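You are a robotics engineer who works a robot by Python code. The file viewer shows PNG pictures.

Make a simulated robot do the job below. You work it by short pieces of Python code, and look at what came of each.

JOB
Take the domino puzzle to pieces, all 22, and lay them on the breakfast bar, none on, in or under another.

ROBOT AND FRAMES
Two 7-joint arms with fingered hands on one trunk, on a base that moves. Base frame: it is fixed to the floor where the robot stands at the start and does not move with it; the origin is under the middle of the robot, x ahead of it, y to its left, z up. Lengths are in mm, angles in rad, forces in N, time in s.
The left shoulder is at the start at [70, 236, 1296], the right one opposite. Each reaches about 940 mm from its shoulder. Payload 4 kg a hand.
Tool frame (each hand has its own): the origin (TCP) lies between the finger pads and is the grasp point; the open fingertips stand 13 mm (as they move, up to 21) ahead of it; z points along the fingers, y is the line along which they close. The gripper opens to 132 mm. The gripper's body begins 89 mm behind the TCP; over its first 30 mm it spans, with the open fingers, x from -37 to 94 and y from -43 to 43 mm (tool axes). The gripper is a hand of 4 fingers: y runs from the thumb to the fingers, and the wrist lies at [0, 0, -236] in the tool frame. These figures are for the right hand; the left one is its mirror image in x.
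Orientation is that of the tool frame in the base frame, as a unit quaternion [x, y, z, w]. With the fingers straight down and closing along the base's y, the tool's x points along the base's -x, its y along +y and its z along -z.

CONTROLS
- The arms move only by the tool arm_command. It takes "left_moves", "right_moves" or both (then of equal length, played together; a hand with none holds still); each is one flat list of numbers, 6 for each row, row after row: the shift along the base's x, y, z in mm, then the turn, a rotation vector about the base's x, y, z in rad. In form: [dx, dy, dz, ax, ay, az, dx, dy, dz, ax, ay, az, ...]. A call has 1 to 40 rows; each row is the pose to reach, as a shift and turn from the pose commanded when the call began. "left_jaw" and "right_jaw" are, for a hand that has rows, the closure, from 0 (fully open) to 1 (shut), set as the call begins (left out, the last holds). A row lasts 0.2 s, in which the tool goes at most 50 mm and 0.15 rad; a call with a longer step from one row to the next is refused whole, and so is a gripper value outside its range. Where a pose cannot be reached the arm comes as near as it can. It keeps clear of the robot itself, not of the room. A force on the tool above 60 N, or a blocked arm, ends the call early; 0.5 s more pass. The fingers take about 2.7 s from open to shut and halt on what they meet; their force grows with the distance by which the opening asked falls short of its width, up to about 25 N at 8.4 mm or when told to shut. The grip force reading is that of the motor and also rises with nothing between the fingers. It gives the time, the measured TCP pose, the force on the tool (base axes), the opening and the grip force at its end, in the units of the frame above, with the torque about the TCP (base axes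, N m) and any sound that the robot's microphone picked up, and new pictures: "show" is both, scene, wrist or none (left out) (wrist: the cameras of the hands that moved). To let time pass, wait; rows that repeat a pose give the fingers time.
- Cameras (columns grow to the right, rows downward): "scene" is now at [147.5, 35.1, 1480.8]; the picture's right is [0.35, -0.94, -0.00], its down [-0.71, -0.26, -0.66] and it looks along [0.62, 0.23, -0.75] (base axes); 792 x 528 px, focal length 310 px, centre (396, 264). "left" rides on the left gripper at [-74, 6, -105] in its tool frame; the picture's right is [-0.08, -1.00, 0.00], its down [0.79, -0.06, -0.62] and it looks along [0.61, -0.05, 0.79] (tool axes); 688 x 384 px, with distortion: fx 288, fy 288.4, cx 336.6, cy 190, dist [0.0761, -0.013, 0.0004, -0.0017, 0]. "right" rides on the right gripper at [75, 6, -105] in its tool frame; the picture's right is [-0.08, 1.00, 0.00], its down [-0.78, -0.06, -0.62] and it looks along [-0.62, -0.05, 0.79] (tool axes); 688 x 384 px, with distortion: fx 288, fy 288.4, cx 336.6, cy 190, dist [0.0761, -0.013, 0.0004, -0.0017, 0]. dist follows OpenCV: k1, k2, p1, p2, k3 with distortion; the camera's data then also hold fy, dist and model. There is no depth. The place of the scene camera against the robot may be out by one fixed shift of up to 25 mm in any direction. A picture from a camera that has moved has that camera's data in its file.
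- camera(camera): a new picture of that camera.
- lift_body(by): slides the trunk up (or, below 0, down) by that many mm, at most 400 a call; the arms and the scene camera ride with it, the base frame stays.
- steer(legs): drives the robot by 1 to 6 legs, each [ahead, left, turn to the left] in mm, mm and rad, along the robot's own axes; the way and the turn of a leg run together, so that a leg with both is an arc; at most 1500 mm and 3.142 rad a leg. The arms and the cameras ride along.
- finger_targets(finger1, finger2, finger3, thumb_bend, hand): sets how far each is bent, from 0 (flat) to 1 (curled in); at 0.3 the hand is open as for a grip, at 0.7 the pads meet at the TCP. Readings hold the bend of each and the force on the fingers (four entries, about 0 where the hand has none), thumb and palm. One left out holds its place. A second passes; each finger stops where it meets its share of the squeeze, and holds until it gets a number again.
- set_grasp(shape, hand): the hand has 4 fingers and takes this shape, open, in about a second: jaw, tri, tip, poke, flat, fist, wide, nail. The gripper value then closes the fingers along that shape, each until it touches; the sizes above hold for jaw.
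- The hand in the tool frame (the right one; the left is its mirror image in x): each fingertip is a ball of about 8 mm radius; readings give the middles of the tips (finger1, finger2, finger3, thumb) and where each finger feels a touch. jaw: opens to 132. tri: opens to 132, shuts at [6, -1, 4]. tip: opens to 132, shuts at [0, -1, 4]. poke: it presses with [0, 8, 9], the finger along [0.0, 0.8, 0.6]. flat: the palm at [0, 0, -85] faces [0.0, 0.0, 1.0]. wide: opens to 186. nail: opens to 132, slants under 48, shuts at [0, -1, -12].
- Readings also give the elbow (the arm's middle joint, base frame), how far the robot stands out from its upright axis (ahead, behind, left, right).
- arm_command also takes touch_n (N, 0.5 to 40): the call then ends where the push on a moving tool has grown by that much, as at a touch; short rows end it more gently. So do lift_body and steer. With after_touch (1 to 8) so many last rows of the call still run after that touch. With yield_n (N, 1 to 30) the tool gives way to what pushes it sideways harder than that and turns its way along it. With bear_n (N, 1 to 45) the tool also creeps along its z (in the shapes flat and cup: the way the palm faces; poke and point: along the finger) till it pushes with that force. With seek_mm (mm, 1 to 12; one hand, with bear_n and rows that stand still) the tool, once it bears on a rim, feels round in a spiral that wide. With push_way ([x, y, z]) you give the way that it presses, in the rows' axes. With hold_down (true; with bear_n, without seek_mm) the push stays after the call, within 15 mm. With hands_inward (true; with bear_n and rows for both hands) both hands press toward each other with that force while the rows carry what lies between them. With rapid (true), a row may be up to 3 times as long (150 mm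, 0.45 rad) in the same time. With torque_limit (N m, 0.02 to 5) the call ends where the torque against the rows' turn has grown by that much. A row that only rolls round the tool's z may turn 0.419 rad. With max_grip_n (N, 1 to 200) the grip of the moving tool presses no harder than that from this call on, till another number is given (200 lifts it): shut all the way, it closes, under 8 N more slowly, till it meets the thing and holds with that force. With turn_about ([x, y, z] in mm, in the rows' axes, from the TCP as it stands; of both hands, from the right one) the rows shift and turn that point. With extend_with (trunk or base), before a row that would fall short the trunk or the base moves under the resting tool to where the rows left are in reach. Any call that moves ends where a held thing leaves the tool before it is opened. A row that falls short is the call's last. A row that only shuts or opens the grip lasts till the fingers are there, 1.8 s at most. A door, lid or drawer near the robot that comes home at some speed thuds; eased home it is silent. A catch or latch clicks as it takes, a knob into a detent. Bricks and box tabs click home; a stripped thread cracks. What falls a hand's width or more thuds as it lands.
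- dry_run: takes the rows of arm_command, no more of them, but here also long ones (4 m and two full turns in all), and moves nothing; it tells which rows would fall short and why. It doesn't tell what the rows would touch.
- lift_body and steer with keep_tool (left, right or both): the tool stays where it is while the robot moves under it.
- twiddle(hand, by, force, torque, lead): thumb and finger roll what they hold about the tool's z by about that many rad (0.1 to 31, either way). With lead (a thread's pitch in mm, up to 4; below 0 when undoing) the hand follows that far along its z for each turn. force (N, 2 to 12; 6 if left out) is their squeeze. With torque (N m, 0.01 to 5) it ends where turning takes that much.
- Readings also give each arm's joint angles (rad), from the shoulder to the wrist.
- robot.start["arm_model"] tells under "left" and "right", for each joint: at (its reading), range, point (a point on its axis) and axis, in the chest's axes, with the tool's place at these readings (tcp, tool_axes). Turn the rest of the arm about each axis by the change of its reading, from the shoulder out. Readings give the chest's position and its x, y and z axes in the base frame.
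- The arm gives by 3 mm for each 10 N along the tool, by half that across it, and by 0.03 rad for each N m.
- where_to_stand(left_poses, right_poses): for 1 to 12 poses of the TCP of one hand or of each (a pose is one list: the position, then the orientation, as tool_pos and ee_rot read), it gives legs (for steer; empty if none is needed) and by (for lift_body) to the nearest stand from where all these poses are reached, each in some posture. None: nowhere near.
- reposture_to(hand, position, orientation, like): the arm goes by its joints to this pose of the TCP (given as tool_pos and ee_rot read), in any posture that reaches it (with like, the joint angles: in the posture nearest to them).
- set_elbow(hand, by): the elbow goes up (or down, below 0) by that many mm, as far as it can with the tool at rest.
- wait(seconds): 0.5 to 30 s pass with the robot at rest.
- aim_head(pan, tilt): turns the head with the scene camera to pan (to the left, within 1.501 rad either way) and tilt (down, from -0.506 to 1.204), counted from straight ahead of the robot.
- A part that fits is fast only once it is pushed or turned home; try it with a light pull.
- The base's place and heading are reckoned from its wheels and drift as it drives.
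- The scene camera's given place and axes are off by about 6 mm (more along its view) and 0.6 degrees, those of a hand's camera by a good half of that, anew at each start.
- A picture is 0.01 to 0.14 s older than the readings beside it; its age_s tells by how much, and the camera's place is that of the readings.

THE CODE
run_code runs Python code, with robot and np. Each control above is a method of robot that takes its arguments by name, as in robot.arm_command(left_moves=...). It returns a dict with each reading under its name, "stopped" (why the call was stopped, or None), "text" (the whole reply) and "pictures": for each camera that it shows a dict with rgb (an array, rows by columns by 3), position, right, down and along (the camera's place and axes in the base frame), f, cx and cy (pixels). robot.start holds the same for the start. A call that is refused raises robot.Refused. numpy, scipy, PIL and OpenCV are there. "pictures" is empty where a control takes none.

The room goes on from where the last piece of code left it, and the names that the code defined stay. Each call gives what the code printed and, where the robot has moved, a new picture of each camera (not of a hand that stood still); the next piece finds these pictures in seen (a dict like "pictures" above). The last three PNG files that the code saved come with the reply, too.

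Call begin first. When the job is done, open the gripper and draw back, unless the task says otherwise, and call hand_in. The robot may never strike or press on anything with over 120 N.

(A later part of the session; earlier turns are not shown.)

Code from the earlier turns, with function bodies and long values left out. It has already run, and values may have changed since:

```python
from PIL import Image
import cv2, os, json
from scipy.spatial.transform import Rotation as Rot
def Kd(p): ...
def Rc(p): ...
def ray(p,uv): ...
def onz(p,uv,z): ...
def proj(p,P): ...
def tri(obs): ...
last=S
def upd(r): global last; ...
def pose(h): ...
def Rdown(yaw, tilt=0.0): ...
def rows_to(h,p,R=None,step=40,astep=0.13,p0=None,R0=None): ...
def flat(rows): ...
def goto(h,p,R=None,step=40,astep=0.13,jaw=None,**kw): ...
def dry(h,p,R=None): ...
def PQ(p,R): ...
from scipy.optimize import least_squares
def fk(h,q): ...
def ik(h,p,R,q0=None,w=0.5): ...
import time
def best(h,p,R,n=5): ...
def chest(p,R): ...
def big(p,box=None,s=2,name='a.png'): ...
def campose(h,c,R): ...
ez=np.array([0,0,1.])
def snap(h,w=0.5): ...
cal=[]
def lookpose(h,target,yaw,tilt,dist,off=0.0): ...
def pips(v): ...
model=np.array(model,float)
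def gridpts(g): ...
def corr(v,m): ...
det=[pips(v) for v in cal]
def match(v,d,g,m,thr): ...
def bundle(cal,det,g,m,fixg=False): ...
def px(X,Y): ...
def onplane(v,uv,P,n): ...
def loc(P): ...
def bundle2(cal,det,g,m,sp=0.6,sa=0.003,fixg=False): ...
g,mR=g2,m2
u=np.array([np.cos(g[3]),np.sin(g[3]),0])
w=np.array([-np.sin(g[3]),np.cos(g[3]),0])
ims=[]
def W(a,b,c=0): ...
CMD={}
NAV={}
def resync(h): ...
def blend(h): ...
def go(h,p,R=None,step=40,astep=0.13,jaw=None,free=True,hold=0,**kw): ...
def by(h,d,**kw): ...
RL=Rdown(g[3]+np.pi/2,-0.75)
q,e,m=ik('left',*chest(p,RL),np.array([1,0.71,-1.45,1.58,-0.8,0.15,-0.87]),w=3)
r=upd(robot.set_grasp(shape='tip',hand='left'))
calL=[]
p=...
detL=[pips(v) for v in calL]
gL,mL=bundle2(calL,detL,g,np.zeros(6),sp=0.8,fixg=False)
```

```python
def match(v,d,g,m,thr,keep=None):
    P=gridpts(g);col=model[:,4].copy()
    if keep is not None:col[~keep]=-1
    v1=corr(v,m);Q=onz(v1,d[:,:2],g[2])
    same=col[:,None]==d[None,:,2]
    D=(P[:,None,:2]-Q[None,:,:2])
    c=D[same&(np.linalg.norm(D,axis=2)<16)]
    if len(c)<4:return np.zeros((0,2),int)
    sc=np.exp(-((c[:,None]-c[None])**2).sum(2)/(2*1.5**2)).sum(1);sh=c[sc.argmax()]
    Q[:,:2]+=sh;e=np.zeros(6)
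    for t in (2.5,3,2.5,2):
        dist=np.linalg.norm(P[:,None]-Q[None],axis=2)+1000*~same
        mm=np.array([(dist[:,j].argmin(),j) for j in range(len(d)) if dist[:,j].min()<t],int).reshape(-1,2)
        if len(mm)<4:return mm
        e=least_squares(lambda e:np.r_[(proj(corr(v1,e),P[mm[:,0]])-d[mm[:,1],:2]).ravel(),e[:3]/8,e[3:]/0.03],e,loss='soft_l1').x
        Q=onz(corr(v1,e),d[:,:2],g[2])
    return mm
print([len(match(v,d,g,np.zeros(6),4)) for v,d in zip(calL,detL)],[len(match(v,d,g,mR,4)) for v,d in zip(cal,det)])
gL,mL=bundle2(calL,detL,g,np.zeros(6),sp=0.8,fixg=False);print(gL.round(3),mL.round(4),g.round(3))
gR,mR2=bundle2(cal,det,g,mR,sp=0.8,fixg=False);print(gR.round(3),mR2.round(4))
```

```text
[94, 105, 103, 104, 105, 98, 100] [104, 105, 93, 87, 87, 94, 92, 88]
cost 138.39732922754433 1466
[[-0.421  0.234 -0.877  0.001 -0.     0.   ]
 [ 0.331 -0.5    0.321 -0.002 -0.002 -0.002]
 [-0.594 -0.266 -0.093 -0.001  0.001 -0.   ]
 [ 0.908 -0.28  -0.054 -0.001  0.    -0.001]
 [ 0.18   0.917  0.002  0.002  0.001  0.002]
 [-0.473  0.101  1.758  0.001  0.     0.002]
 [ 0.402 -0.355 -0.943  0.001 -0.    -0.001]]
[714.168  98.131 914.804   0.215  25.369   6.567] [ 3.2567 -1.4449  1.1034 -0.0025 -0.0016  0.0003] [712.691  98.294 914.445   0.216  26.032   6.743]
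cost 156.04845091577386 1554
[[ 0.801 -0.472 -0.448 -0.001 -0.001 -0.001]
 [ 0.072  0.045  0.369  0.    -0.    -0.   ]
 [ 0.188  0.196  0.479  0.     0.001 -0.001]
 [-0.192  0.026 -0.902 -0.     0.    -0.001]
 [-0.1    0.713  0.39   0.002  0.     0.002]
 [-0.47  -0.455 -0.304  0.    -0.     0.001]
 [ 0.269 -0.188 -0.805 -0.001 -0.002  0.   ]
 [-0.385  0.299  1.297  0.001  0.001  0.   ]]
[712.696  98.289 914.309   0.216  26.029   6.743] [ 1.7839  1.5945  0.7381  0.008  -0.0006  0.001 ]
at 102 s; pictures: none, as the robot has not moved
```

```python
def go(h,p,R=None,step=40,astep=0.13,jaw=None,free=True,hold=0,retry=True,**kw):
    p=np.array(p,float)
    if R is None:R=CMD[h][1]
    rows=rows_to(h,p,R,step,astep,*CMD[h]);rows+=[rows[-1]]*hold
    a={h+'_moves':flat(rows)}
    if jaw is not None:a[h+'_jaw']=float(jaw)
    r=upd(robot.arm_command(**a,**kw))
    if r['stopped']:
        print('STOP',r['stopped']);resync(h)
    else:
        CMD[h]=[p,R]
        e=np.linalg.norm(pose(h)[0]-p);ea=(pose(h)[1]*R.inv()).magnitude()
        if free and (e>4.5 or ea>0.015):
            print('off',(pose(h)[0]-p).round(1),round(ea,3));resync(h)
            if retry:return go(h,p,R,step=min(step,10),retry=False)
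        elif free:blend(h)
    return r
def FF(h):return last[h+'_finger forces']
resync('left');resync('right')
t0=time.time()
go('left',W(0,30,30),Rdown(g[3]+np.pi/2),jaw=0.85)
go('left',W(0,30,19),step=5)
print(time.time()-t0)
for i in range(16):
    by('left',[0,0,-0.7],free=False)
    print(CMD['left'][0][2].round(1),last['left_tool_pos'],FF('left'),last['left_wrist_force'],last['left_fingertips'][1::2],last['time'])
    if max(FF('left'))>2:break
print(last['text'])
vt=snap('left')
by('left',[0,0,15],step=8)
print(time.time()-t0)
```

```text
off [-1.4 -2.5 -3.6] 0.006
5.419204950332642
933.4 [707.0, 128.8, 934.0] [0.1, 0.0, 0.0, 0.0, 0.1, 0.0] [0.2, -0.6, -0.9] [[0.2, 8.5, 1.5], [0.6, -17.9, 1.6]] 105.2
932.7 [707.3, 128.7, 932.8] [0.0, 0.0, 0.1, 0.1, 0.1, 0.1] [-0.5, -0.4, -0.1] [[-0.6, 17.2, 5.5], [0.4, -19.1, 3.5]] 105.9
932.0 [707.3, 128.6, 932.9] [0.0, 0.0, 0.1, 0.0, 0.1, 0.0] [-0.3, 0.9, -0.6] [[-0.6, 17.2, 5.5], [0.4, -19.1, 3.5]] 106.4
931.3 [706.6, 128.1, 932.7] [0.0, 0.0, 0.0, 0.0, 0.0, 0.1] [-0.1, -0.7, -0.1] [[-0.6, 17.2, 5.5], [0.4, -19.1, 3.5]] 107.0
930.6 [707.8, 128.9, 933.0] [0.0, 0.0, 0.1, 0.1, 0.1, 0.1] [0.8, -1.0, -0.5] [[-0.6, 17.2, 5.5], [0.4, -19.1, 3.5]] 107.5
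929.9 [707.9, 128.9, 933.1] [0.0, 0.0, 0.1, 0.0, 0.1, 0.1] [-0.5, 0.2, -0.1] [[-0.6, 17.2, 5.5], [0.4, -19.1, 3.5]] 107.9
929.2 [707.3, 129.2, 931.1] [0.0, 0.0, 0.0, 0.1, 0.1, 0.1] [-0.8, 0.0, 0.6] [[-0.6, 17.2, 5.5], [0.4, -19.1, 3.5]] 108.6
928.5 [707.6, 128.9, 928.8] [0.0, 0.0, 0.0, 0.1, 0.1, 0.0] [0.2, -0.1, 0.0] [[-0.6, 17.2, 5.5], [0.4, -19.1, 3.5]] 109.2
927.8 [707.1, 128.5, 928.5] [0.1, 0.0, 0.1, 0.0, 1.0, 0.0] [1.8, 0.1, 1.2] [[-0.6, 17.2, 5.5], [0.4, -19.1, 3.5]] 109.9
927.1 [707.8, 129.2, 928.5] [0.1, 0.1, 0.1, 0.0, 1.7, 0.1] [0.5, 0.0, 1.6] [[-0.6, 17.2, 5.5], [0.4, -19.1, 3.5]] 110.6
926.4 [708.9, 130.0, 930.0] [0.0, 0.1, 0.1, 0.0, 4.8, 0.0] [-0.3, 1.5, 4.8] [[-0.6, 17.2, 5.5], [-0.1, -19.5, 3.5]] 111.3
time: 111.3
left_tool_pos: [708.9, 130.0, 930.0]
left_ee_rot: [0.779, -0.627, 0.001, -0.004]
left_wrist_force: [-0.3, 1.5, 4.8]
left_ft_torque: [0.01, -0.1, 0.01]
left_width: 18.8
left_grip_force: 0.0
left_shape: tip
left_bend: [0.05, 0.64, 0.02, 0.65]
left_finger forces: [0.0, 0.1, 0.1, 0.0, 4.8, 0.0]
left_fingertips: [[-22.8, 98.0, -7.4], [-0.6, 17.2, 5.5], [22.8, 101.9, -13.6], [-0.1, -19.5, 3.5]]
left_touch: [-, -, -, [1.0, -21.2, 14.7]]
left_joint angles: [1.562, -0.099, -2.122, 1.086, -1.065, 0.229, -0.333]
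left_elbow: [502.5, 298.8, 1370.4]
right_tool_pos: [767.1, -215.9, 1030.1]
right_ee_rot: [0.78, -0.626, -0.001, -0.001]
right_wrist_force: [0.2, -0.1, -0.2]
right_ft_torque: [0.02, 0.03, 0.01]
right_width: 52.5
right_grip_force: 0.1
right_shape: tip
right_bend: [0.01, 0.54, 0.02, 0.54]
right_finger forces: [0.0, 0.1, 0.0, 0.0, 0.0, 0.1]
right_fingertips: [[23.1, 103.0, -12.5], [0.3, 33.7, 5.2], [-23.1, 101.8, -12.1], [-0.1, -36.3, 3.3]]
right_joint angles: [1.899, 0.881, -2.232, 1.574, -1.162, 0.204, -0.892]
right_elbow: [547.3, -372.5, 1444.6]
left joints allow a turn about the tool's z of: [2.967, -3.665]
trunk travel left (down, up): [-867.0, 73.0]
robot x, y, heading: [140.1, 32.7, 0.234]
stands out: [636.0, 288.0, 296.0, 572.0]
chest position: [146.8, 31.9, 1387.6]
chest axes: [[0.9741, 0.226, -0.0036], [-0.226, 0.9741, 0.0016], [0.0039, -0.0008, 1.0]]
head pan, tilt: [0.002, 0.899]
27.847636938095093
at 113 s; pictures: scene, left
```

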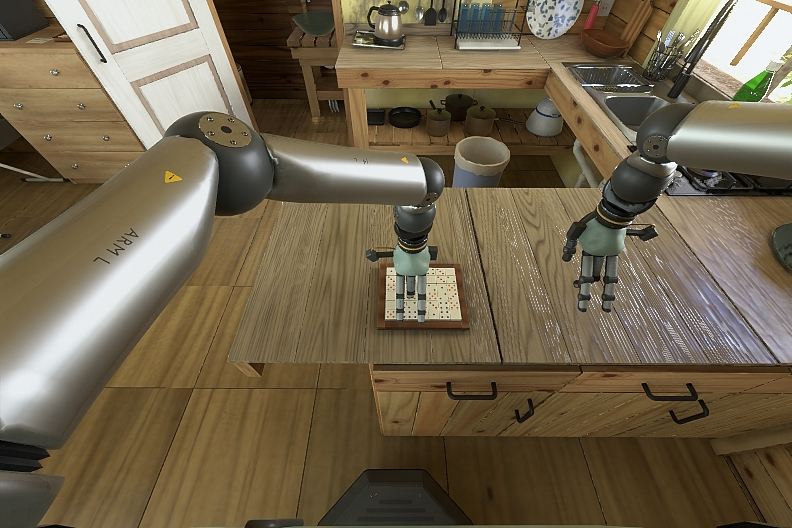

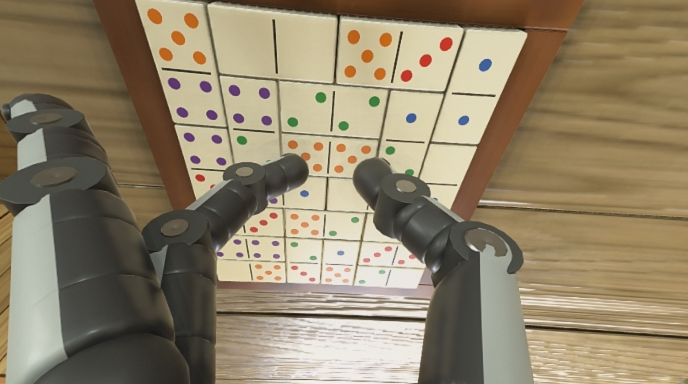

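```python
allv=cal+calL+[vt];alld=det+detL+[pips(vt)];hs=[0]*len(cal)+[1]*(len(calL)+1)
M=[match(v,d,g,(mR,mL)[k],4) for v,d,k in zip(allv,alld,hs)];n=len(allv);print([len(m) for m in M])
def f(x):
    P=gridpts(x[:6]);o=[]
    for k,(v,d,mm) in enumerate(zip(allv,alld,M)):
        e=x[18+6*k:24+6*k]
        o.append((proj(corr(v,x[6+6*hs[k]:12+6*hs[k]]+e),P[mm[:,0]])-d[mm[:,1],:2]).ravel()/0.6)
        o.append(e[:3]/0.8);o.append(e[3:]/0.002)
    o+= [x[6:9]/2.5,x[9:12]/0.006,x[12:15]/2.5,x[15:18]/0.006,[(x[2]-914.2)/0.4]]
    return np.concatenate(o)
s=least_squares(f,np.r_[g,mR,mL,np.zeros(6*n)],x_scale='jac')
g=s.x[:6];mR=s.x[6:12];mL=s.x[12:18];print(g.round(3),mR.round(4),mL.round(4));print(s.x[18:].reshape(n,6)[:,:3].round(1).tolist())
MC={'right':mR,'left':mL}
u=np.array([np.cos(g[3]),np.sin(g[3]),0]);w=np.array([-np.sin(g[3]),np.cos(g[3]),0])
# rectified view
def rect(v,c,half=(110,120),s=4,z=None,yaw=None):
    z=g[2] if z is None else z
    a=np.arange(half[0],-half[0],-1/s);b=np.arange(half[1],-half[1],-1/s)
    A,B=np.meshgrid(a,b,indexing='ij')
    P=np.array([c[0],c[1],z])+A[...,None]*U0+B[...,None]*W0
    uv=proj(v,P.reshape(-1,3)).reshape(*A.shape,2).astype(np.float32)
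    bad=((P-v['position'])@v['along'])<0.3*np.linalg.norm(P-v['position'],axis=2);uv[bad]=-10
    return cv2.remap(v['rgb'],uv[...,0],uv[...,1],cv2.INTER_CUBIC)
U0,W0,O0=u.copy(),w.copy(),g[:3].copy()
big(vt,(130,0,560,220),3)
print(proj(corr(vt,mL),vt['tp']+vt['tR'].apply([[-0.6,17.2,5.5],[-0.1,-19.5,3.5],[1,-21.2,14.7]])))
```

```text
[104, 105, 93, 87, 87, 94, 92, 88, 94, 105, 103, 104, 105, 98, 100, 38]
[713.415  98.037 914.289   0.215  25.575   6.623] [ 1.5614  1.089   4.5908  0.0081 -0.0002  0.    ] [ 2.6733 -1.462  -0.0872 -0.0023 -0.0019  0.0002]
[[0.6, -0.7, -0.7], [-0.2, -0.0, -0.0], [-0.1, 0.3, 0.1], [-0.2, 0.2, -1.1], [-0.2, 0.5, 1.2], [-0.2, -0.3, -0.1], [0.9, -0.2, -0.6], [-0.5, 0.3, 1.7], [-0.6, 0.1, -1.3], [0.3, -0.8, 0.3], [-0.7, -0.0, 0.1], [1.2, 0.4, 0.3], [0.3, 1.6, 0.1], [-0.5, -0.3, 1.2], [0.3, -0.6, -1.1], [-0.0, -0.5, 0.4]]
[[293.37724945 168.21886008]
 [373.74009407 176.98426412]
 [374.55275828 165.70247359]]
at 113 s; pictures: a.png
```

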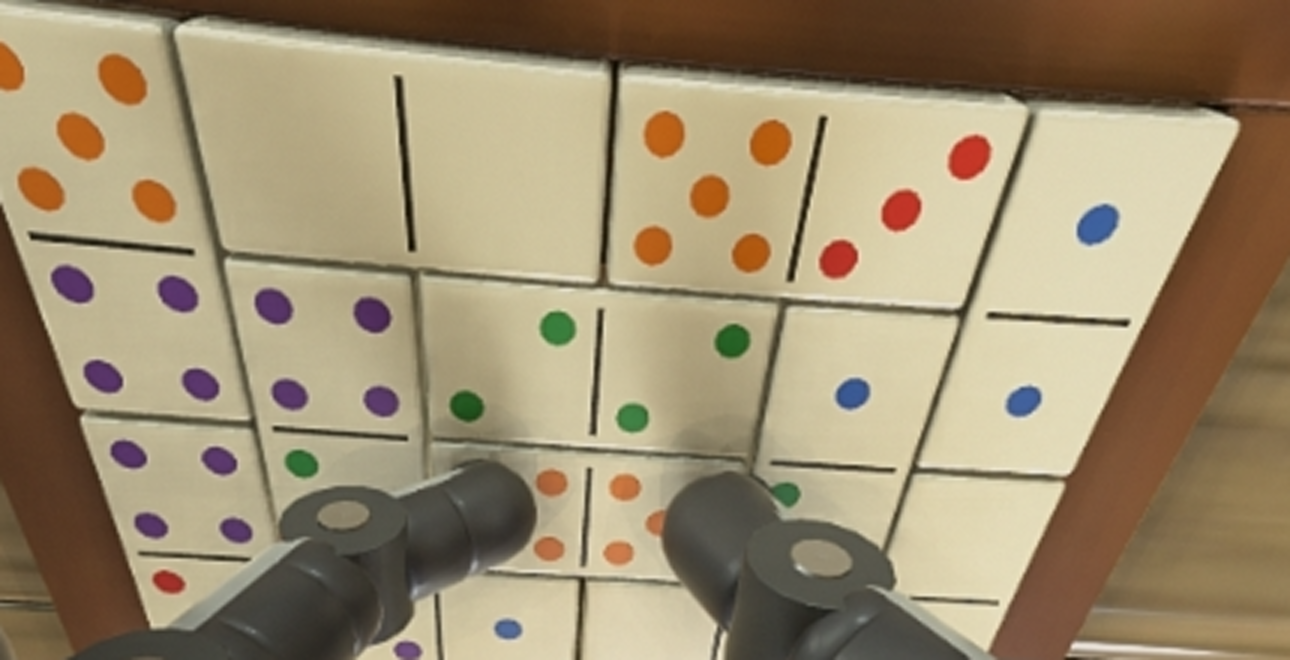

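```python
PIT=g[4]
def thumb(h): p,R=pose(h);return p+R.apply(last[h+'_fingertips'][3])
def fing(h): p,R=pose(h);return p+R.apply(last[h+'_fingertips'][1])
by('left',[0,0,40],jaw=0.0)
go('left',W(-100,140,70),RL)
upd(robot.wait(seconds=1))
th=np.array(last['left_fingertips'][3]);print(last['left_fingertips'])
def Lp(a,b,c):return W(a,b,c)-RL.apply(th)
go('left',Lp(-2.5*PIT,3.5*PIT+13,14),step=15)
print(loc(thumb('left')).round(1),loc(fing('left')).round(1),last['left_joint angles'])
RR=Rdown(g[3]+np.pi/2)
print(dry('right',W(-2.5*PIT,3.5*PIT-18,15),RR))
go('right',W(-2.5*PIT,3.5*PIT-60,45),RR,jaw=0.68)
v=snap('left');big(v,(350,80,600,260),4)
```

```text
[[-22.4, 103.3, -12.7], [0.1, 74.2, 5.2], [22.8, 101.9, -13.6], [0.1, -76.2, 2.3]]
[-64.1 103.7  13.8] [-214.5  100.9   11.7] [1.309, 0.813, -2.004, 1.888, -0.396, 0.084, -0.653]
every row is in reach
right fingertips at the last pose, as now bent (base frame): [[539.0, 109.0, 943.0], [601.0, 146.0, 926.0], [530.0, 154.0, 943.0], [670.0, 160.0, 928.0]]
at 121 s; pictures: scene, right, left, a.png
```

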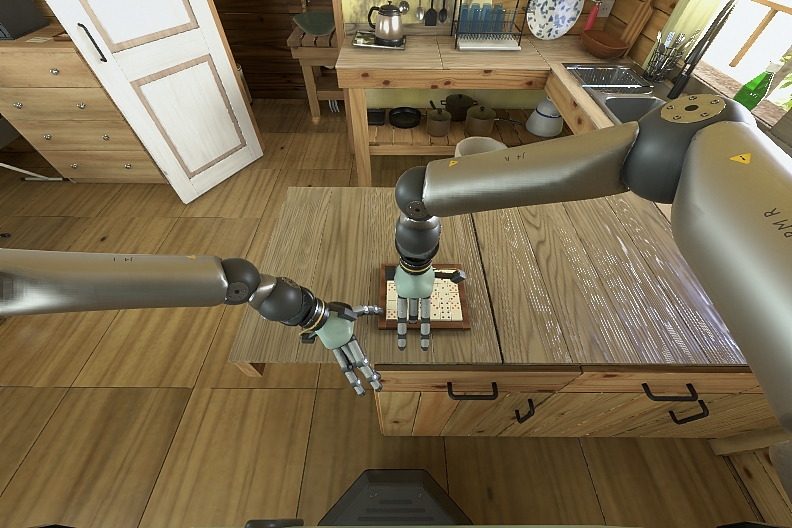

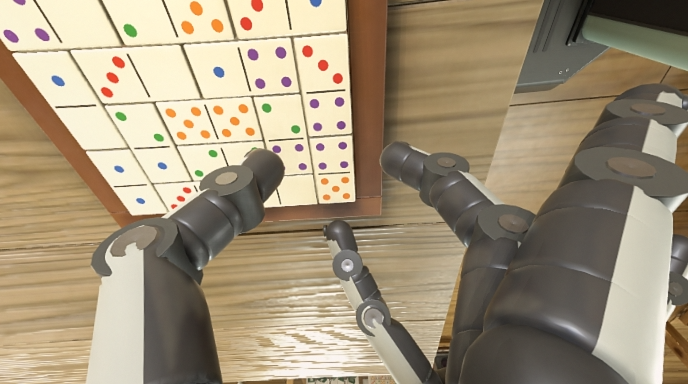

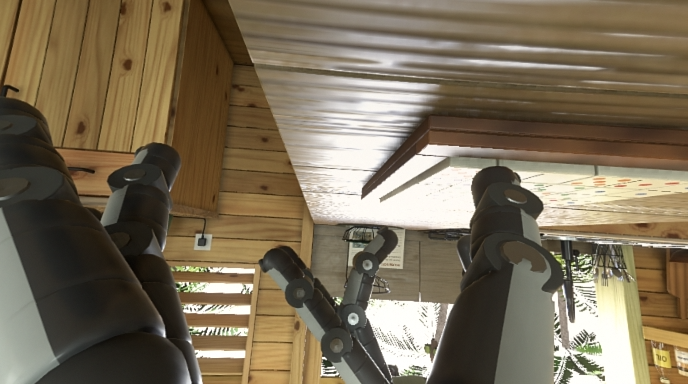

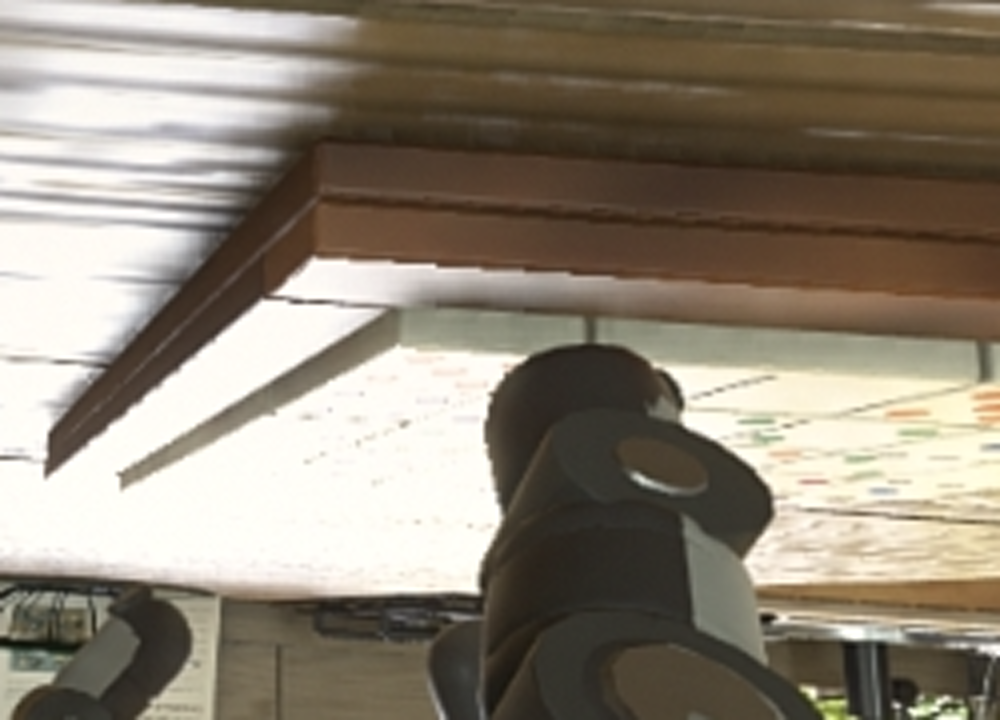

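```python
go('right',W(-2.5*PIT,3.5*PIT-20,30),RR,step=10)
go('left',Lp(-2.5*PIT-2,3.5*PIT+13,8),step=3)
def stL():print(loc(CMD['left'][0]+RL.apply(th)).round(1),loc(thumb('left')).round(1),FF('left')[4],last['left_wrist_force'],last.get('left_touch'))
for i in range(10):
    by('left',[0,0,-0.8],free=False);stL()
    if FF('left')[4]>0.5:break
v=snap('right');big(v,(250,130,450,300),5)
```

```text
[-66.  102.5   7.3] [-66.4 103.2   9. ] 0.1 [-0.3, 0.4, -0.2] None
[-66.  102.5   6.5] [-66.7 103.4   7.6] 0.1 [0.0, 0.3, -0.5] None
[-66.  102.5   5.7] [-67.  102.    6.3] 0.0 [0.0, -0.3, -0.7] None
[-66.  102.5   4.9] [-66.7 102.    5.4] 0.1 [-0.6, -0.2, -0.1] None
[-66.  102.5   4.1] [-67.6 102.2   5.8] 1.2 [-0.5, 0.3, 1.5] [None, None, None, [-5.9, -80.4, 10.1]]
at 127 s; pictures: scene, right, left, a.png
```

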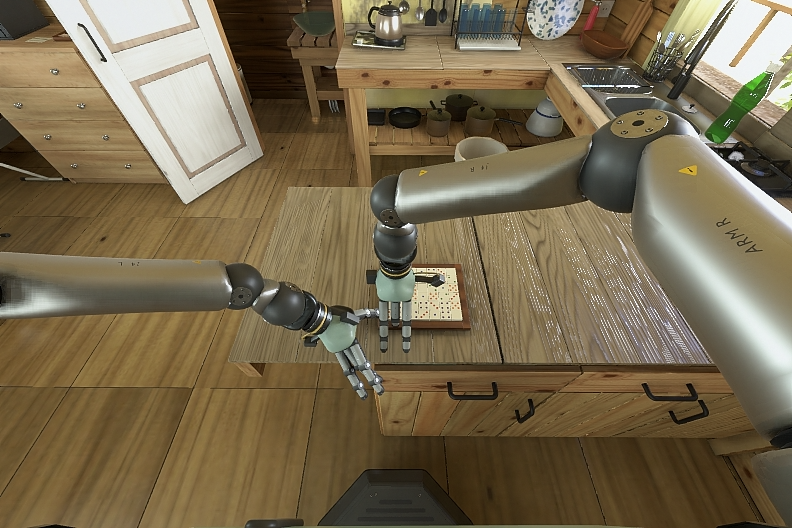

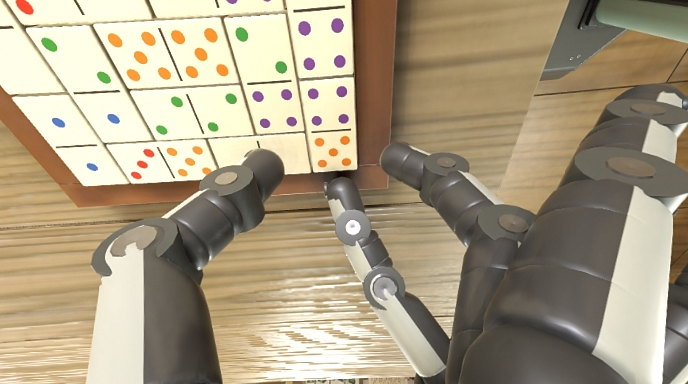

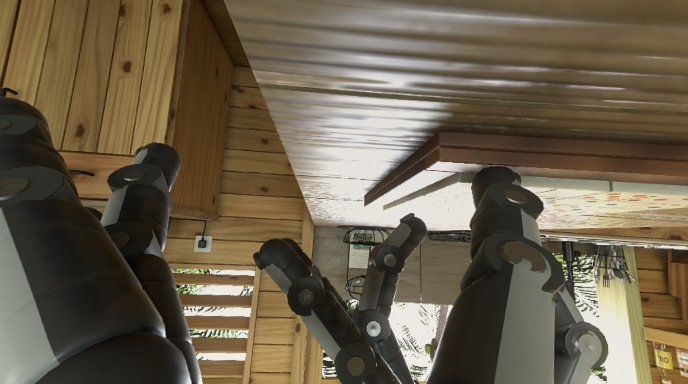

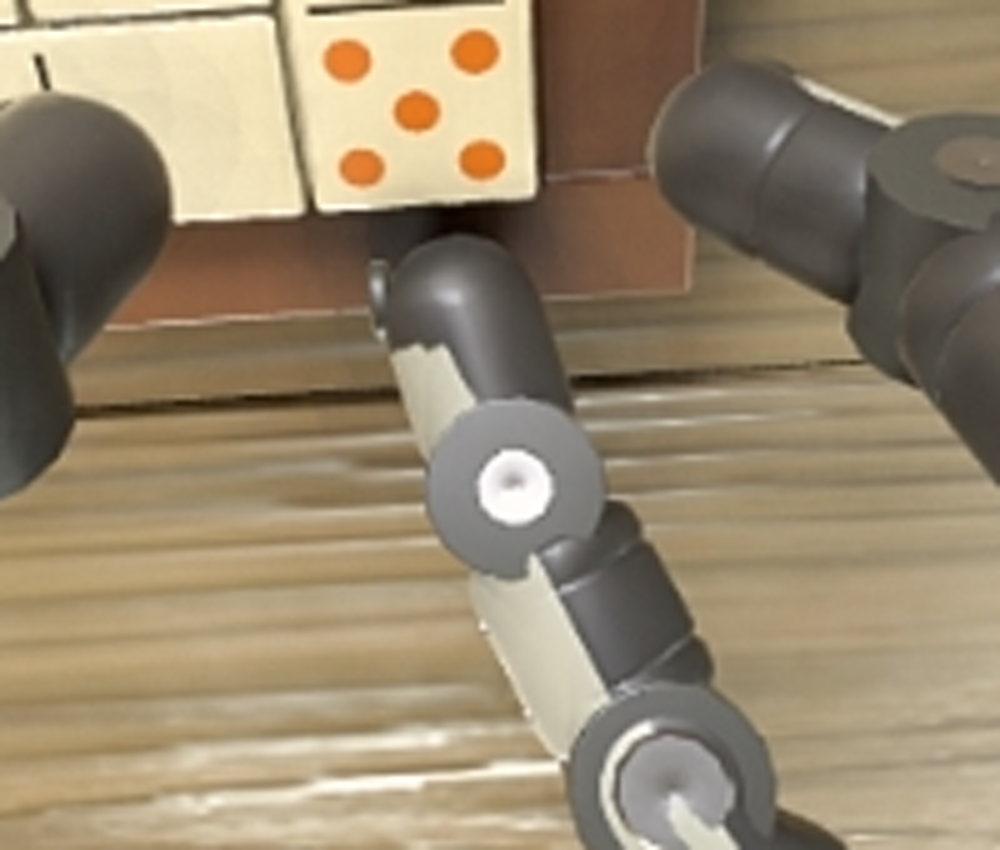

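```python
by('left',[0,0,0.6],free=False);stL()
for i in range(12):
    by('left',-w*0.8,free=False);stL()
    t=last.get('left_touch')
    if FF('left')[4]>1.8:break
v=snap('right');big(v,(250,130,450,300),4)
```

```text
[-66.  102.5   4.7] [-66.2 102.9   5.3] 0.5 [0.0, 0.0, -0.3] [None, None, None, [-6.5, -76.0, 10.3]]
[-66.  101.7   4.7] [-66.9 103.8   5.5] 0.2 [0.7, -0.1, 0.5] None
[-66.  100.9   4.7] [-66.1 100.9   6.2] 0.1 [0.0, -0.8, 0.3] None
[-66.  100.1   4.7] [-66.1 100.9   6.2] 0.1 [-0.4, -0.5, 1.2] None
[-66.   99.3   4.7] [-65.6 100.9   4.8] 0.6 [-0.2, -0.5, 0.2] [None, None, None, [-5.9, -77.5, 9.6]]
[-66.   98.5   4.7] [-63.8  99.6   6.1] 0.3 [0.5, 0.3, -0.2] None
[-66.   97.7   4.7] [-64.9  97.4   6.2] 0.8 [-0.7, 0.7, 1.2] [None, None, None, [-6.1, -77.6, 9.9]]
[-66.   96.9   4.7] [-64.1  95.3   4.2] 0.5 [-0.6, -0.2, 1.3] [None, None, None, [-3.5, -76.9, 11.1]]
[-66.   96.1   4.7] [-67.3  97.8   5.6] 0.2 [1.3, -0.2, 0.3] None
[-66.   95.3   4.7] [-66.4  95.1   6.7] 0.3 [-0.5, 0.2, -0.4] None
[-66.   94.5   4.7] [-66.8  94.8   3.1] 0.8 [-1.3, 0.9, 0.0] [None, None, None, [-2.4, -77.2, 12.1]]
[-66.   93.7   4.7] [-67.3  93.3   5.1] 1.1 [-0.6, 0.4, 0.6] [None, None, None, [-1.6, -75.9, 11.8]]
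[-66.   92.9   4.7] [-65.6  91.9   5. ] 1.9 [-1.0, 2.3, 1.4] [None, None, None, [0.3, -76.0, 11.3]]
at 135 s; pictures: scene, left, a.png
```

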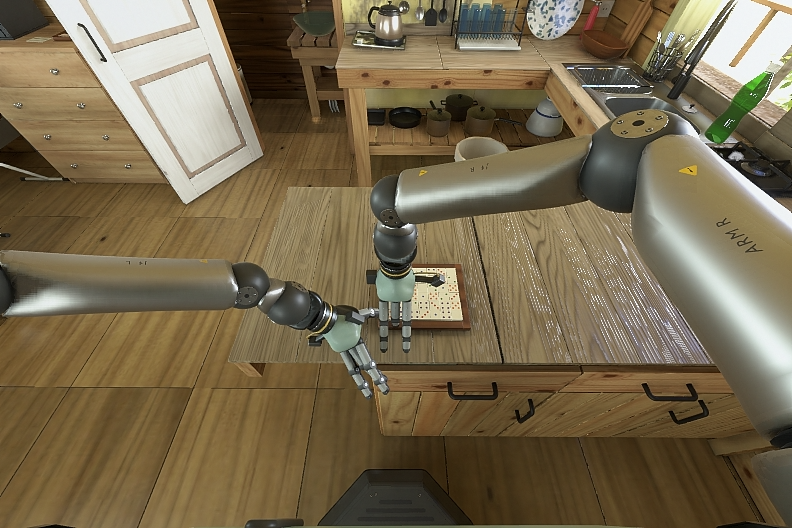

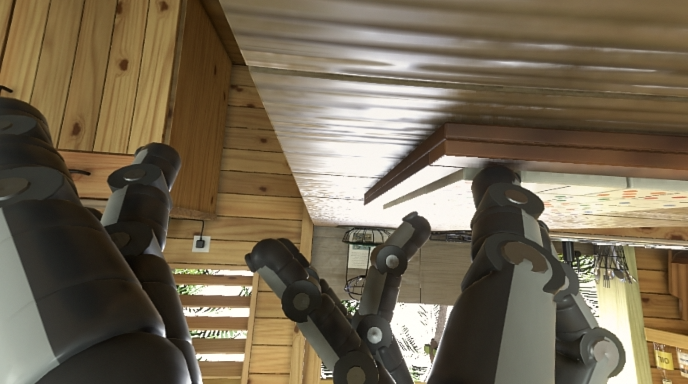

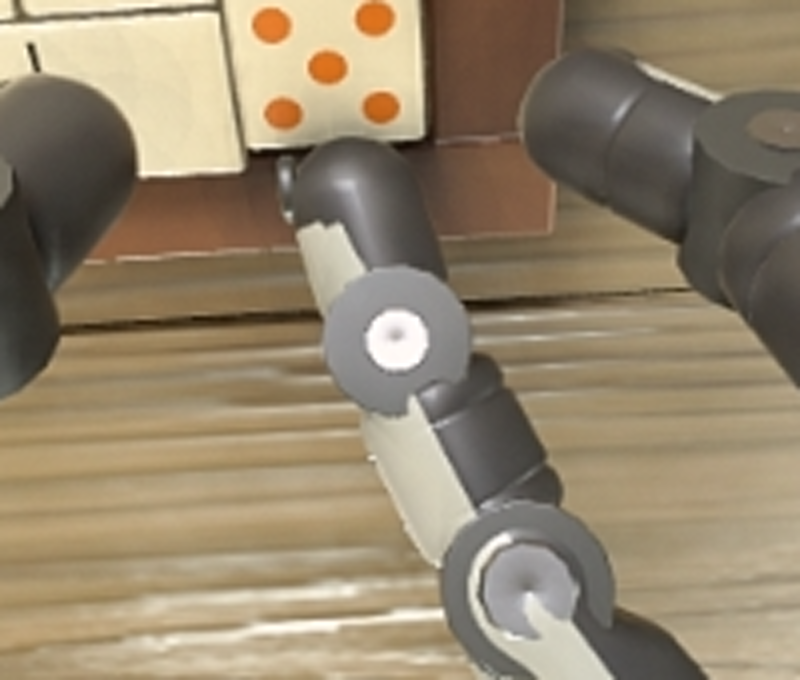

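```python
ims=[]
by('left',-w*0.6,free=False);stL()
for i in range(5):
    F=FF('left')[4]
    by('left',ez*1.2-w*np.clip(0.15+(2.2-F)*0.4,-0.2,0.8),free=False);stL()
    if i in(1,4):ims.append(robot.camera(camera='right')['pictures']['right']['rgb'][60:240,250:450])
Image.fromarray(cv2.resize(np.hstack(ims),None,fx=3,fy=3,interpolation=cv2.INTER_CUBIC)).save('a.png')
```

```text
[-66.   92.3   4.7] [-66.   92.6   5.5] 1.1 [0.2, 0.7, 0.9] [None, None, None, [-1.1, -76.9, 10.8]]
[-66.   91.8   5.9] [-67.4  91.1   6. ] 1.1 [-0.4, 0.6, 0.7] [None, None, None, [-0.3, -76.2, 11.7]]
[-66.   91.2   7.1] [-66.7  90.7   5.9] 0.3 [0.1, 0.4, 0.3] None
[-66.   90.4   8.3] [-66.9  91.5   8.4] 0.1 [-0.1, -0.3, -0.3] None
[-66.   89.6   9.5] [-66.8  88.8  10.2] 0.0 [0.1, -0.5, 0.1] None
[-66.   88.8  10.7] [-65.4  89.5  11.6] 0.0 [-0.2, -0.4, 0.3] None
at 138 s; pictures: scene, left, a.png
```

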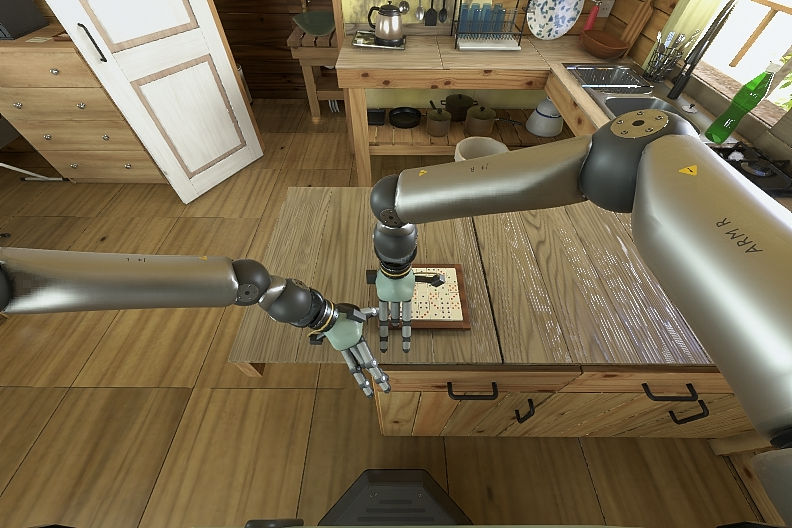

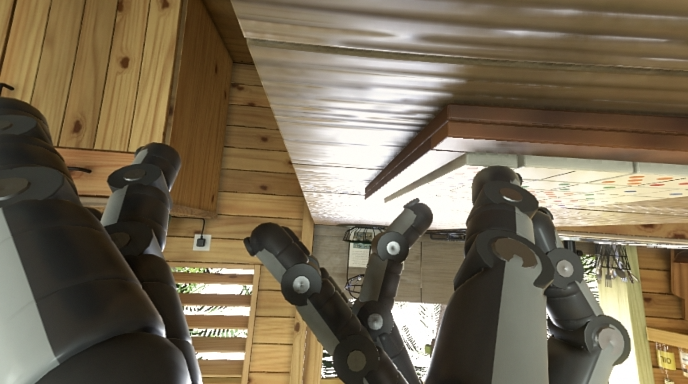

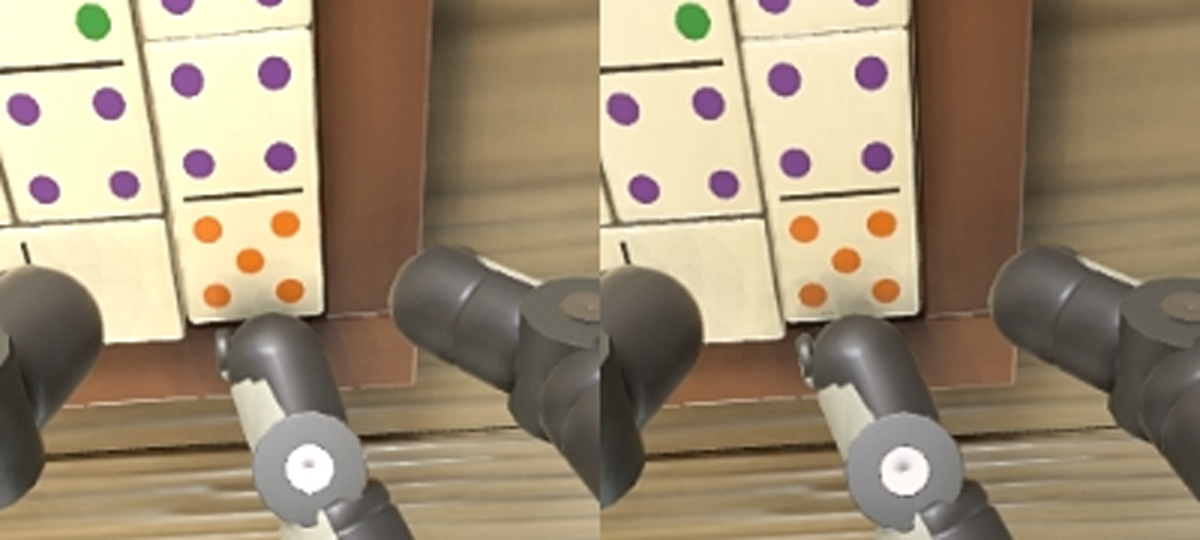

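```python
go('left',Lp(-66,110,20),step=10)
go('left',Lp(-30,170,20),step=20)
go('left',Lp(-30,170,-5),step=5)
for i in range(14):
    by('left',[0,0,-0.8],free=False)
    if FF('left')[4]>4:break
stL();print(FF('left'))
for i in range(5):
    by('left',-w*2.5,free=False);r=upd(robot.wait(seconds=0.5));F=np.array(r['left_wrist_force']);print(round(F@u,2),round(F@w,2),F[2],FF('left')[4],r.get('left_touch'),r['left_fingertips'][3])
by('left',[0,0,25],step=8)
```

```text
[-30.1 169.9 -12.9] [-30.4 168.  -11.6] 5.0 [-2.2, 0.4, 4.7] [None, None, None, [-5.5, -83.0, 9.9]]
[0.0, 0.0, 0.1, 0.1, 5.0, 0.0]
-0.64 0.34 3.4 3.4 [None, None, None, [-5.5, -81.5, 10.4]] [0.0, -76.2, 3.2]
0.36 1.66 3.0 2.6 [None, None, None, [-6.1, -82.0, 10.2]] [0.1, -77.7, 2.5]
0.63 0.99 2.6 2.7 [None, None, None, [-6.3, -81.8, 9.8]] [0.1, -76.4, 2.4]
-0.92 1.43 4.2 3.9 [None, None, None, [-6.1, -83.7, 9.9]] [0.1, -76.4, 2.4]
-0.98 1.14 3.8 4.1 [None, None, None, [-5.9, -83.2, 10.0]] [-0.6, -76.1, 2.8]
at 153 s; pictures: scene, left
```

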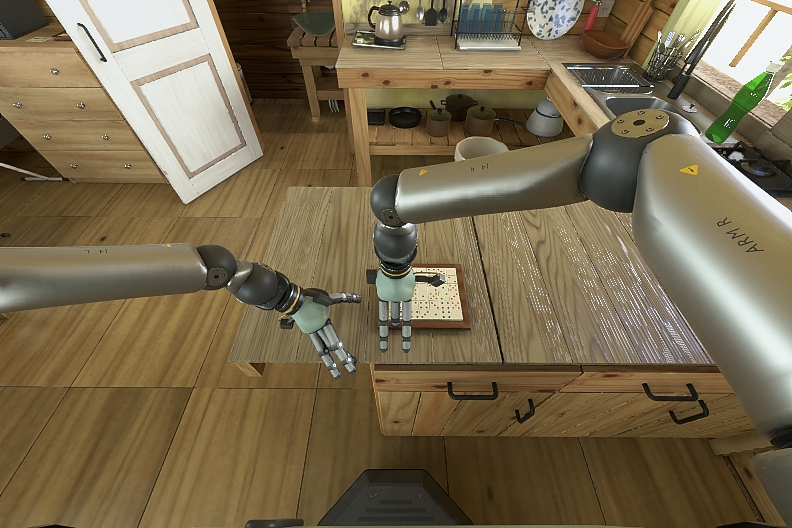

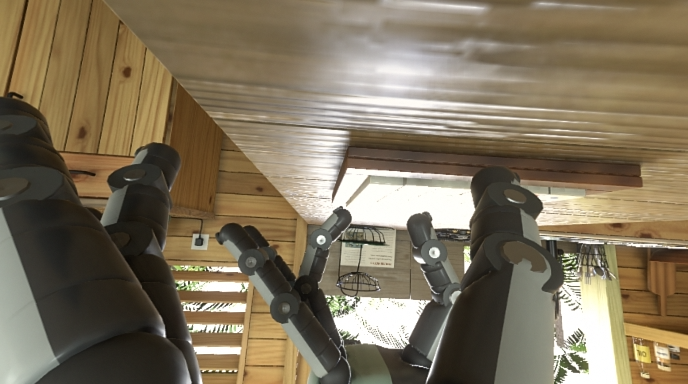

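```python
go('right',W(-20,-60,70),Rdown(g[3]+np.pi/2,0.55),jaw=0)
go('left',W(-20,120,90),Rdown(g[3]+np.pi/2,0))
ims=[]
r=upd(robot.set_grasp(shape='poke',hand='left'));print(r['left_fingertips'],r['left_bend'])
ims.append(snap('right')['rgb'][120:384,200:480])
r=upd(robot.set_grasp(shape='tip',hand='left'))
go('left',W(-20,40,85),jaw=0.8,hold=8);print(last['left_fingertips'])
ims.append(snap('right')['rgb'][120:384,200:480])
r=upd(robot.set_grasp(shape='nail',hand='left'))
go('left',W(-20,40,70),jaw=0.8,hold=8);print(last['left_fingertips'])
ims.append(snap('right')['rgb'][120:384,200:480])
Image.fromarray(cv2.resize(np.hstack(ims),None,fx=2,fy=2,interpolation=cv2.INTER_CUBIC)).save('a.png')
```

```text
[[-22.5, 9.3, -32.2], [0.2, 11.0, -30.3], [22.6, 7.6, -30.0], [-0.1, 4.3, 5.1]] [0.81, 0.79, 0.81, 0.86]
[[-22.6, 102.8, -11.6], [-0.1, 21.6, 5.1], [22.4, 103.7, -12.5], [-0.2, -23.2, 4.5]]
[[-22.6, 102.8, -11.6], [-0.5, 20.9, -11.0], [22.4, 103.7, -12.5], [-1.0, -26.4, -12.7]]
at 167 s; pictures: scene, right, left, a.png
```

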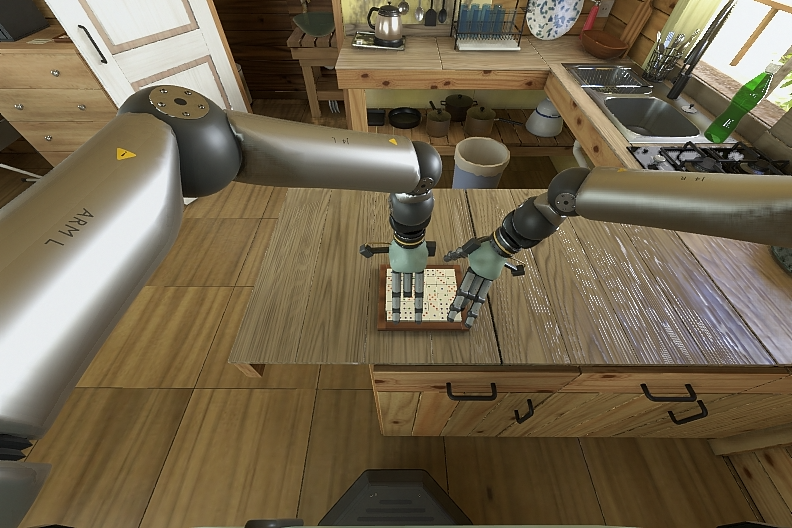

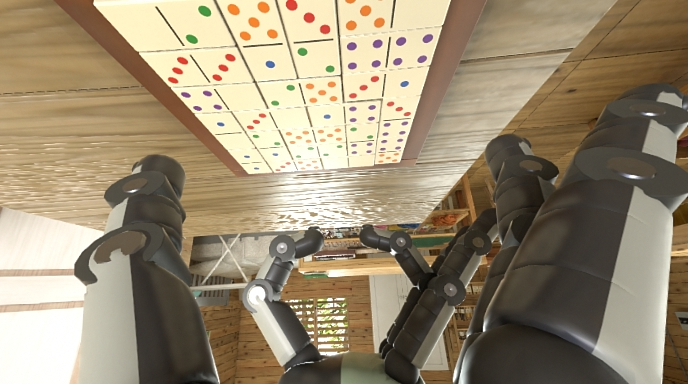

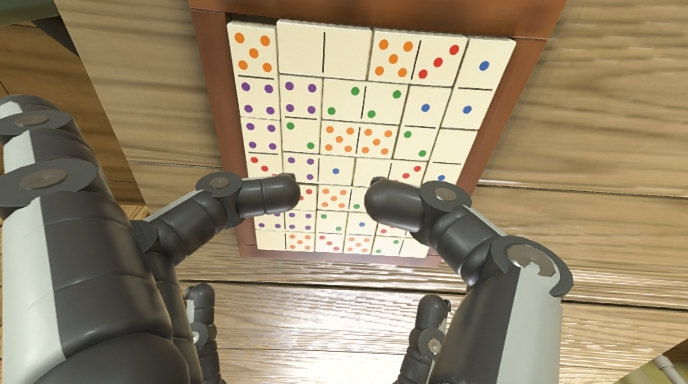

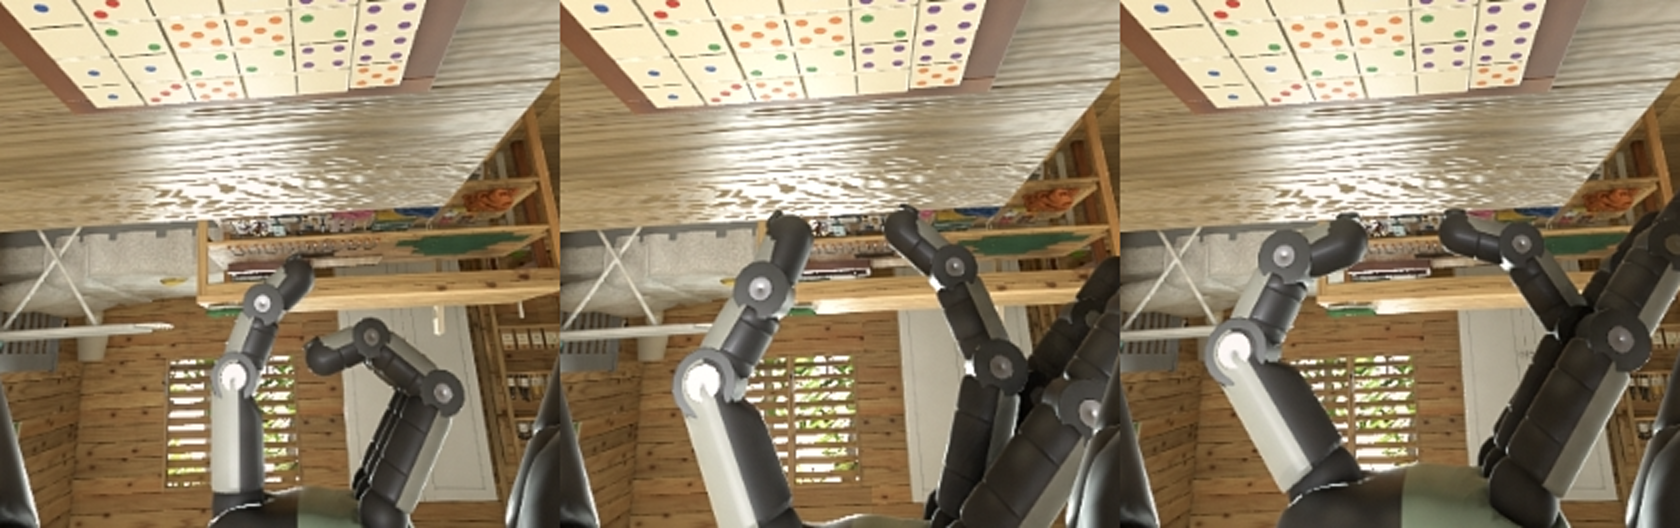

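```python
r=upd(robot.set_grasp(shape='tip',hand='left'))
go('left',W(60,200,60),Rdown(g[3]+np.pi/2),jaw=0)
go('left',W(60,200,0),step=10)
for i in range(14):
    by('left',[0,0,-0.8],free=False)
    if last['left_wrist_force'][2]>8:break
print(loc(pose('left')[0]),FF('left'),last.get('left_touch'),last['left_fingertips'])
for i in range(4):
    r=by('left',w*4,step=2,free=False);F=np.array(r['left_wrist_force']);print(round(F@u,2),round(F@w,2),F[2],FF('left'),r.get('left_touch'),r['left_fingertips'][1::2])
for i in range(2):
    r=upd(robot.wait(seconds=1));F=np.array(r['left_wrist_force']);print('wait',round(F@u,2),round(F@w,2),F[2])
by('left',[0,0,30],step=8)
```

```text
[ 60.39624456 200.59390465  -7.58917861] [0.0, 3.2, 0.1, 0.0, 3.3, 0.1] [None, [0.4, 74.6, 12.5], None, [-0.1, -75.8, 11.9]] [[-23.8, 103.3, -12.7], [0.1, 74.3, 5.0], [22.8, 102.0, -11.6], [-0.2, -75.9, 4.1]]
-0.55 -2.03 4.6 [0.0, 2.6, 0.1, 0.0, 2.9, 0.0] [None, [0.1, 74.2, 10.6], None, [-0.1, -75.9, 10.5]] [[0.1, 74.3, 5.0], [0.5, -75.9, 2.6]]
0.19 -2.4 6.7 [0.0, 2.8, 0.0, 0.1, 3.0, 0.0] [None, [0.3, 73.6, 11.3], None, [0.3, -76.2, 10.5]] [[0.1, 74.3, 5.0], [0.5, -75.9, 2.6]]
0.74 -4.56 6.2 [0.0, 3.6, 0.0, 0.0, 3.1, 0.1] [None, [0.2, 73.9, 12.6], None, [0.1, -73.9, 11.2]] [[0.0, 74.0, 6.2], [-0.3, -75.2, 4.2]]
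-0.35 -2.07 5.2 [0.0, 2.6, 0.0, 0.0, 2.6, 0.0] [None, [0.4, 73.9, 11.6], None, [-0.4, -76.4, 11.5]] [[0.0, 74.0, 6.2], [0.1, -76.2, 3.8]]
wait 0.2 -3.32 5.8
wait -0.06 -2.14 5.4
at 186 s; pictures: scene, left
```

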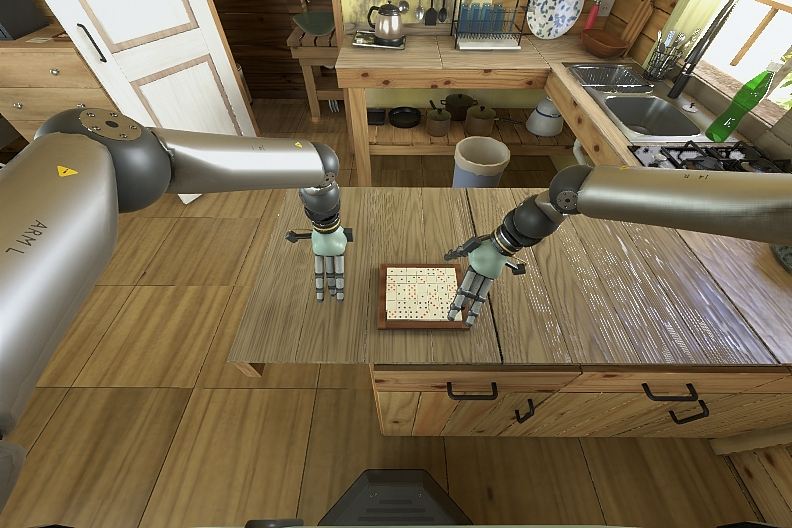

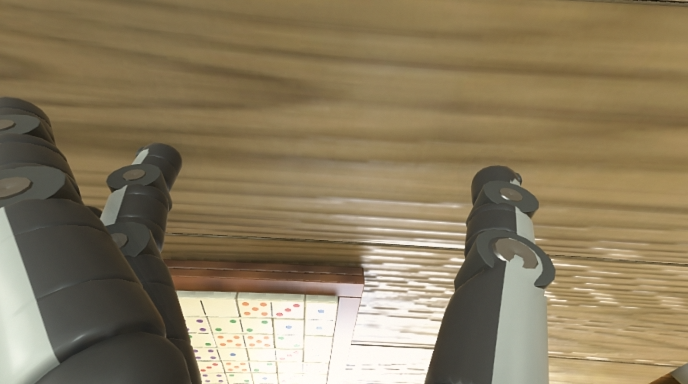

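```python
RL=Rdown(g[3])
th=np.array([0,-76,3.8])
go('right',W(-2.5*PIT,20,60),RR,jaw=0.68)
print(dry('left',Lp(-64,100,40),RL).split('\n')[0])
go('left',Lp(-64,105,50),RL)
go('left',Lp(-2.5*PIT,3.5*PIT+11,14),step=10)
print(last['left_joint angles'])
print(dry('right',W(-2.5*PIT,3.5*PIT-22,20),RR).split('\n')[0])
print(dry('right',W(-2.5*PIT,3.5*PIT-22,20),Rdown(g[3]+np.pi/2,0.3)).split('\n')[0])
go('left',Lp(-2.5*PIT,3.5*PIT+11,7),step=3)
for i in range(10):
    by('left',[0,0,-0.8],free=False)
    if FF('left')[4]>0.5:break
stL()
v=snap('left');big(v,(400,100,640,260),4)
```

```text
every row is in reach
[1.714, 0.311, -2.251, 1.679, -0.925, 0.068, -1.812]
every row is in reach
every row is in reach
[-64.  100.5   2.2] [-63.2 101.6   3. ] 1.5 [-0.6, 1.0, 2.0] [None, None, None, [0.3, -75.4, 12.3]]
at 197 s; pictures: scene, right, left, a.png
```

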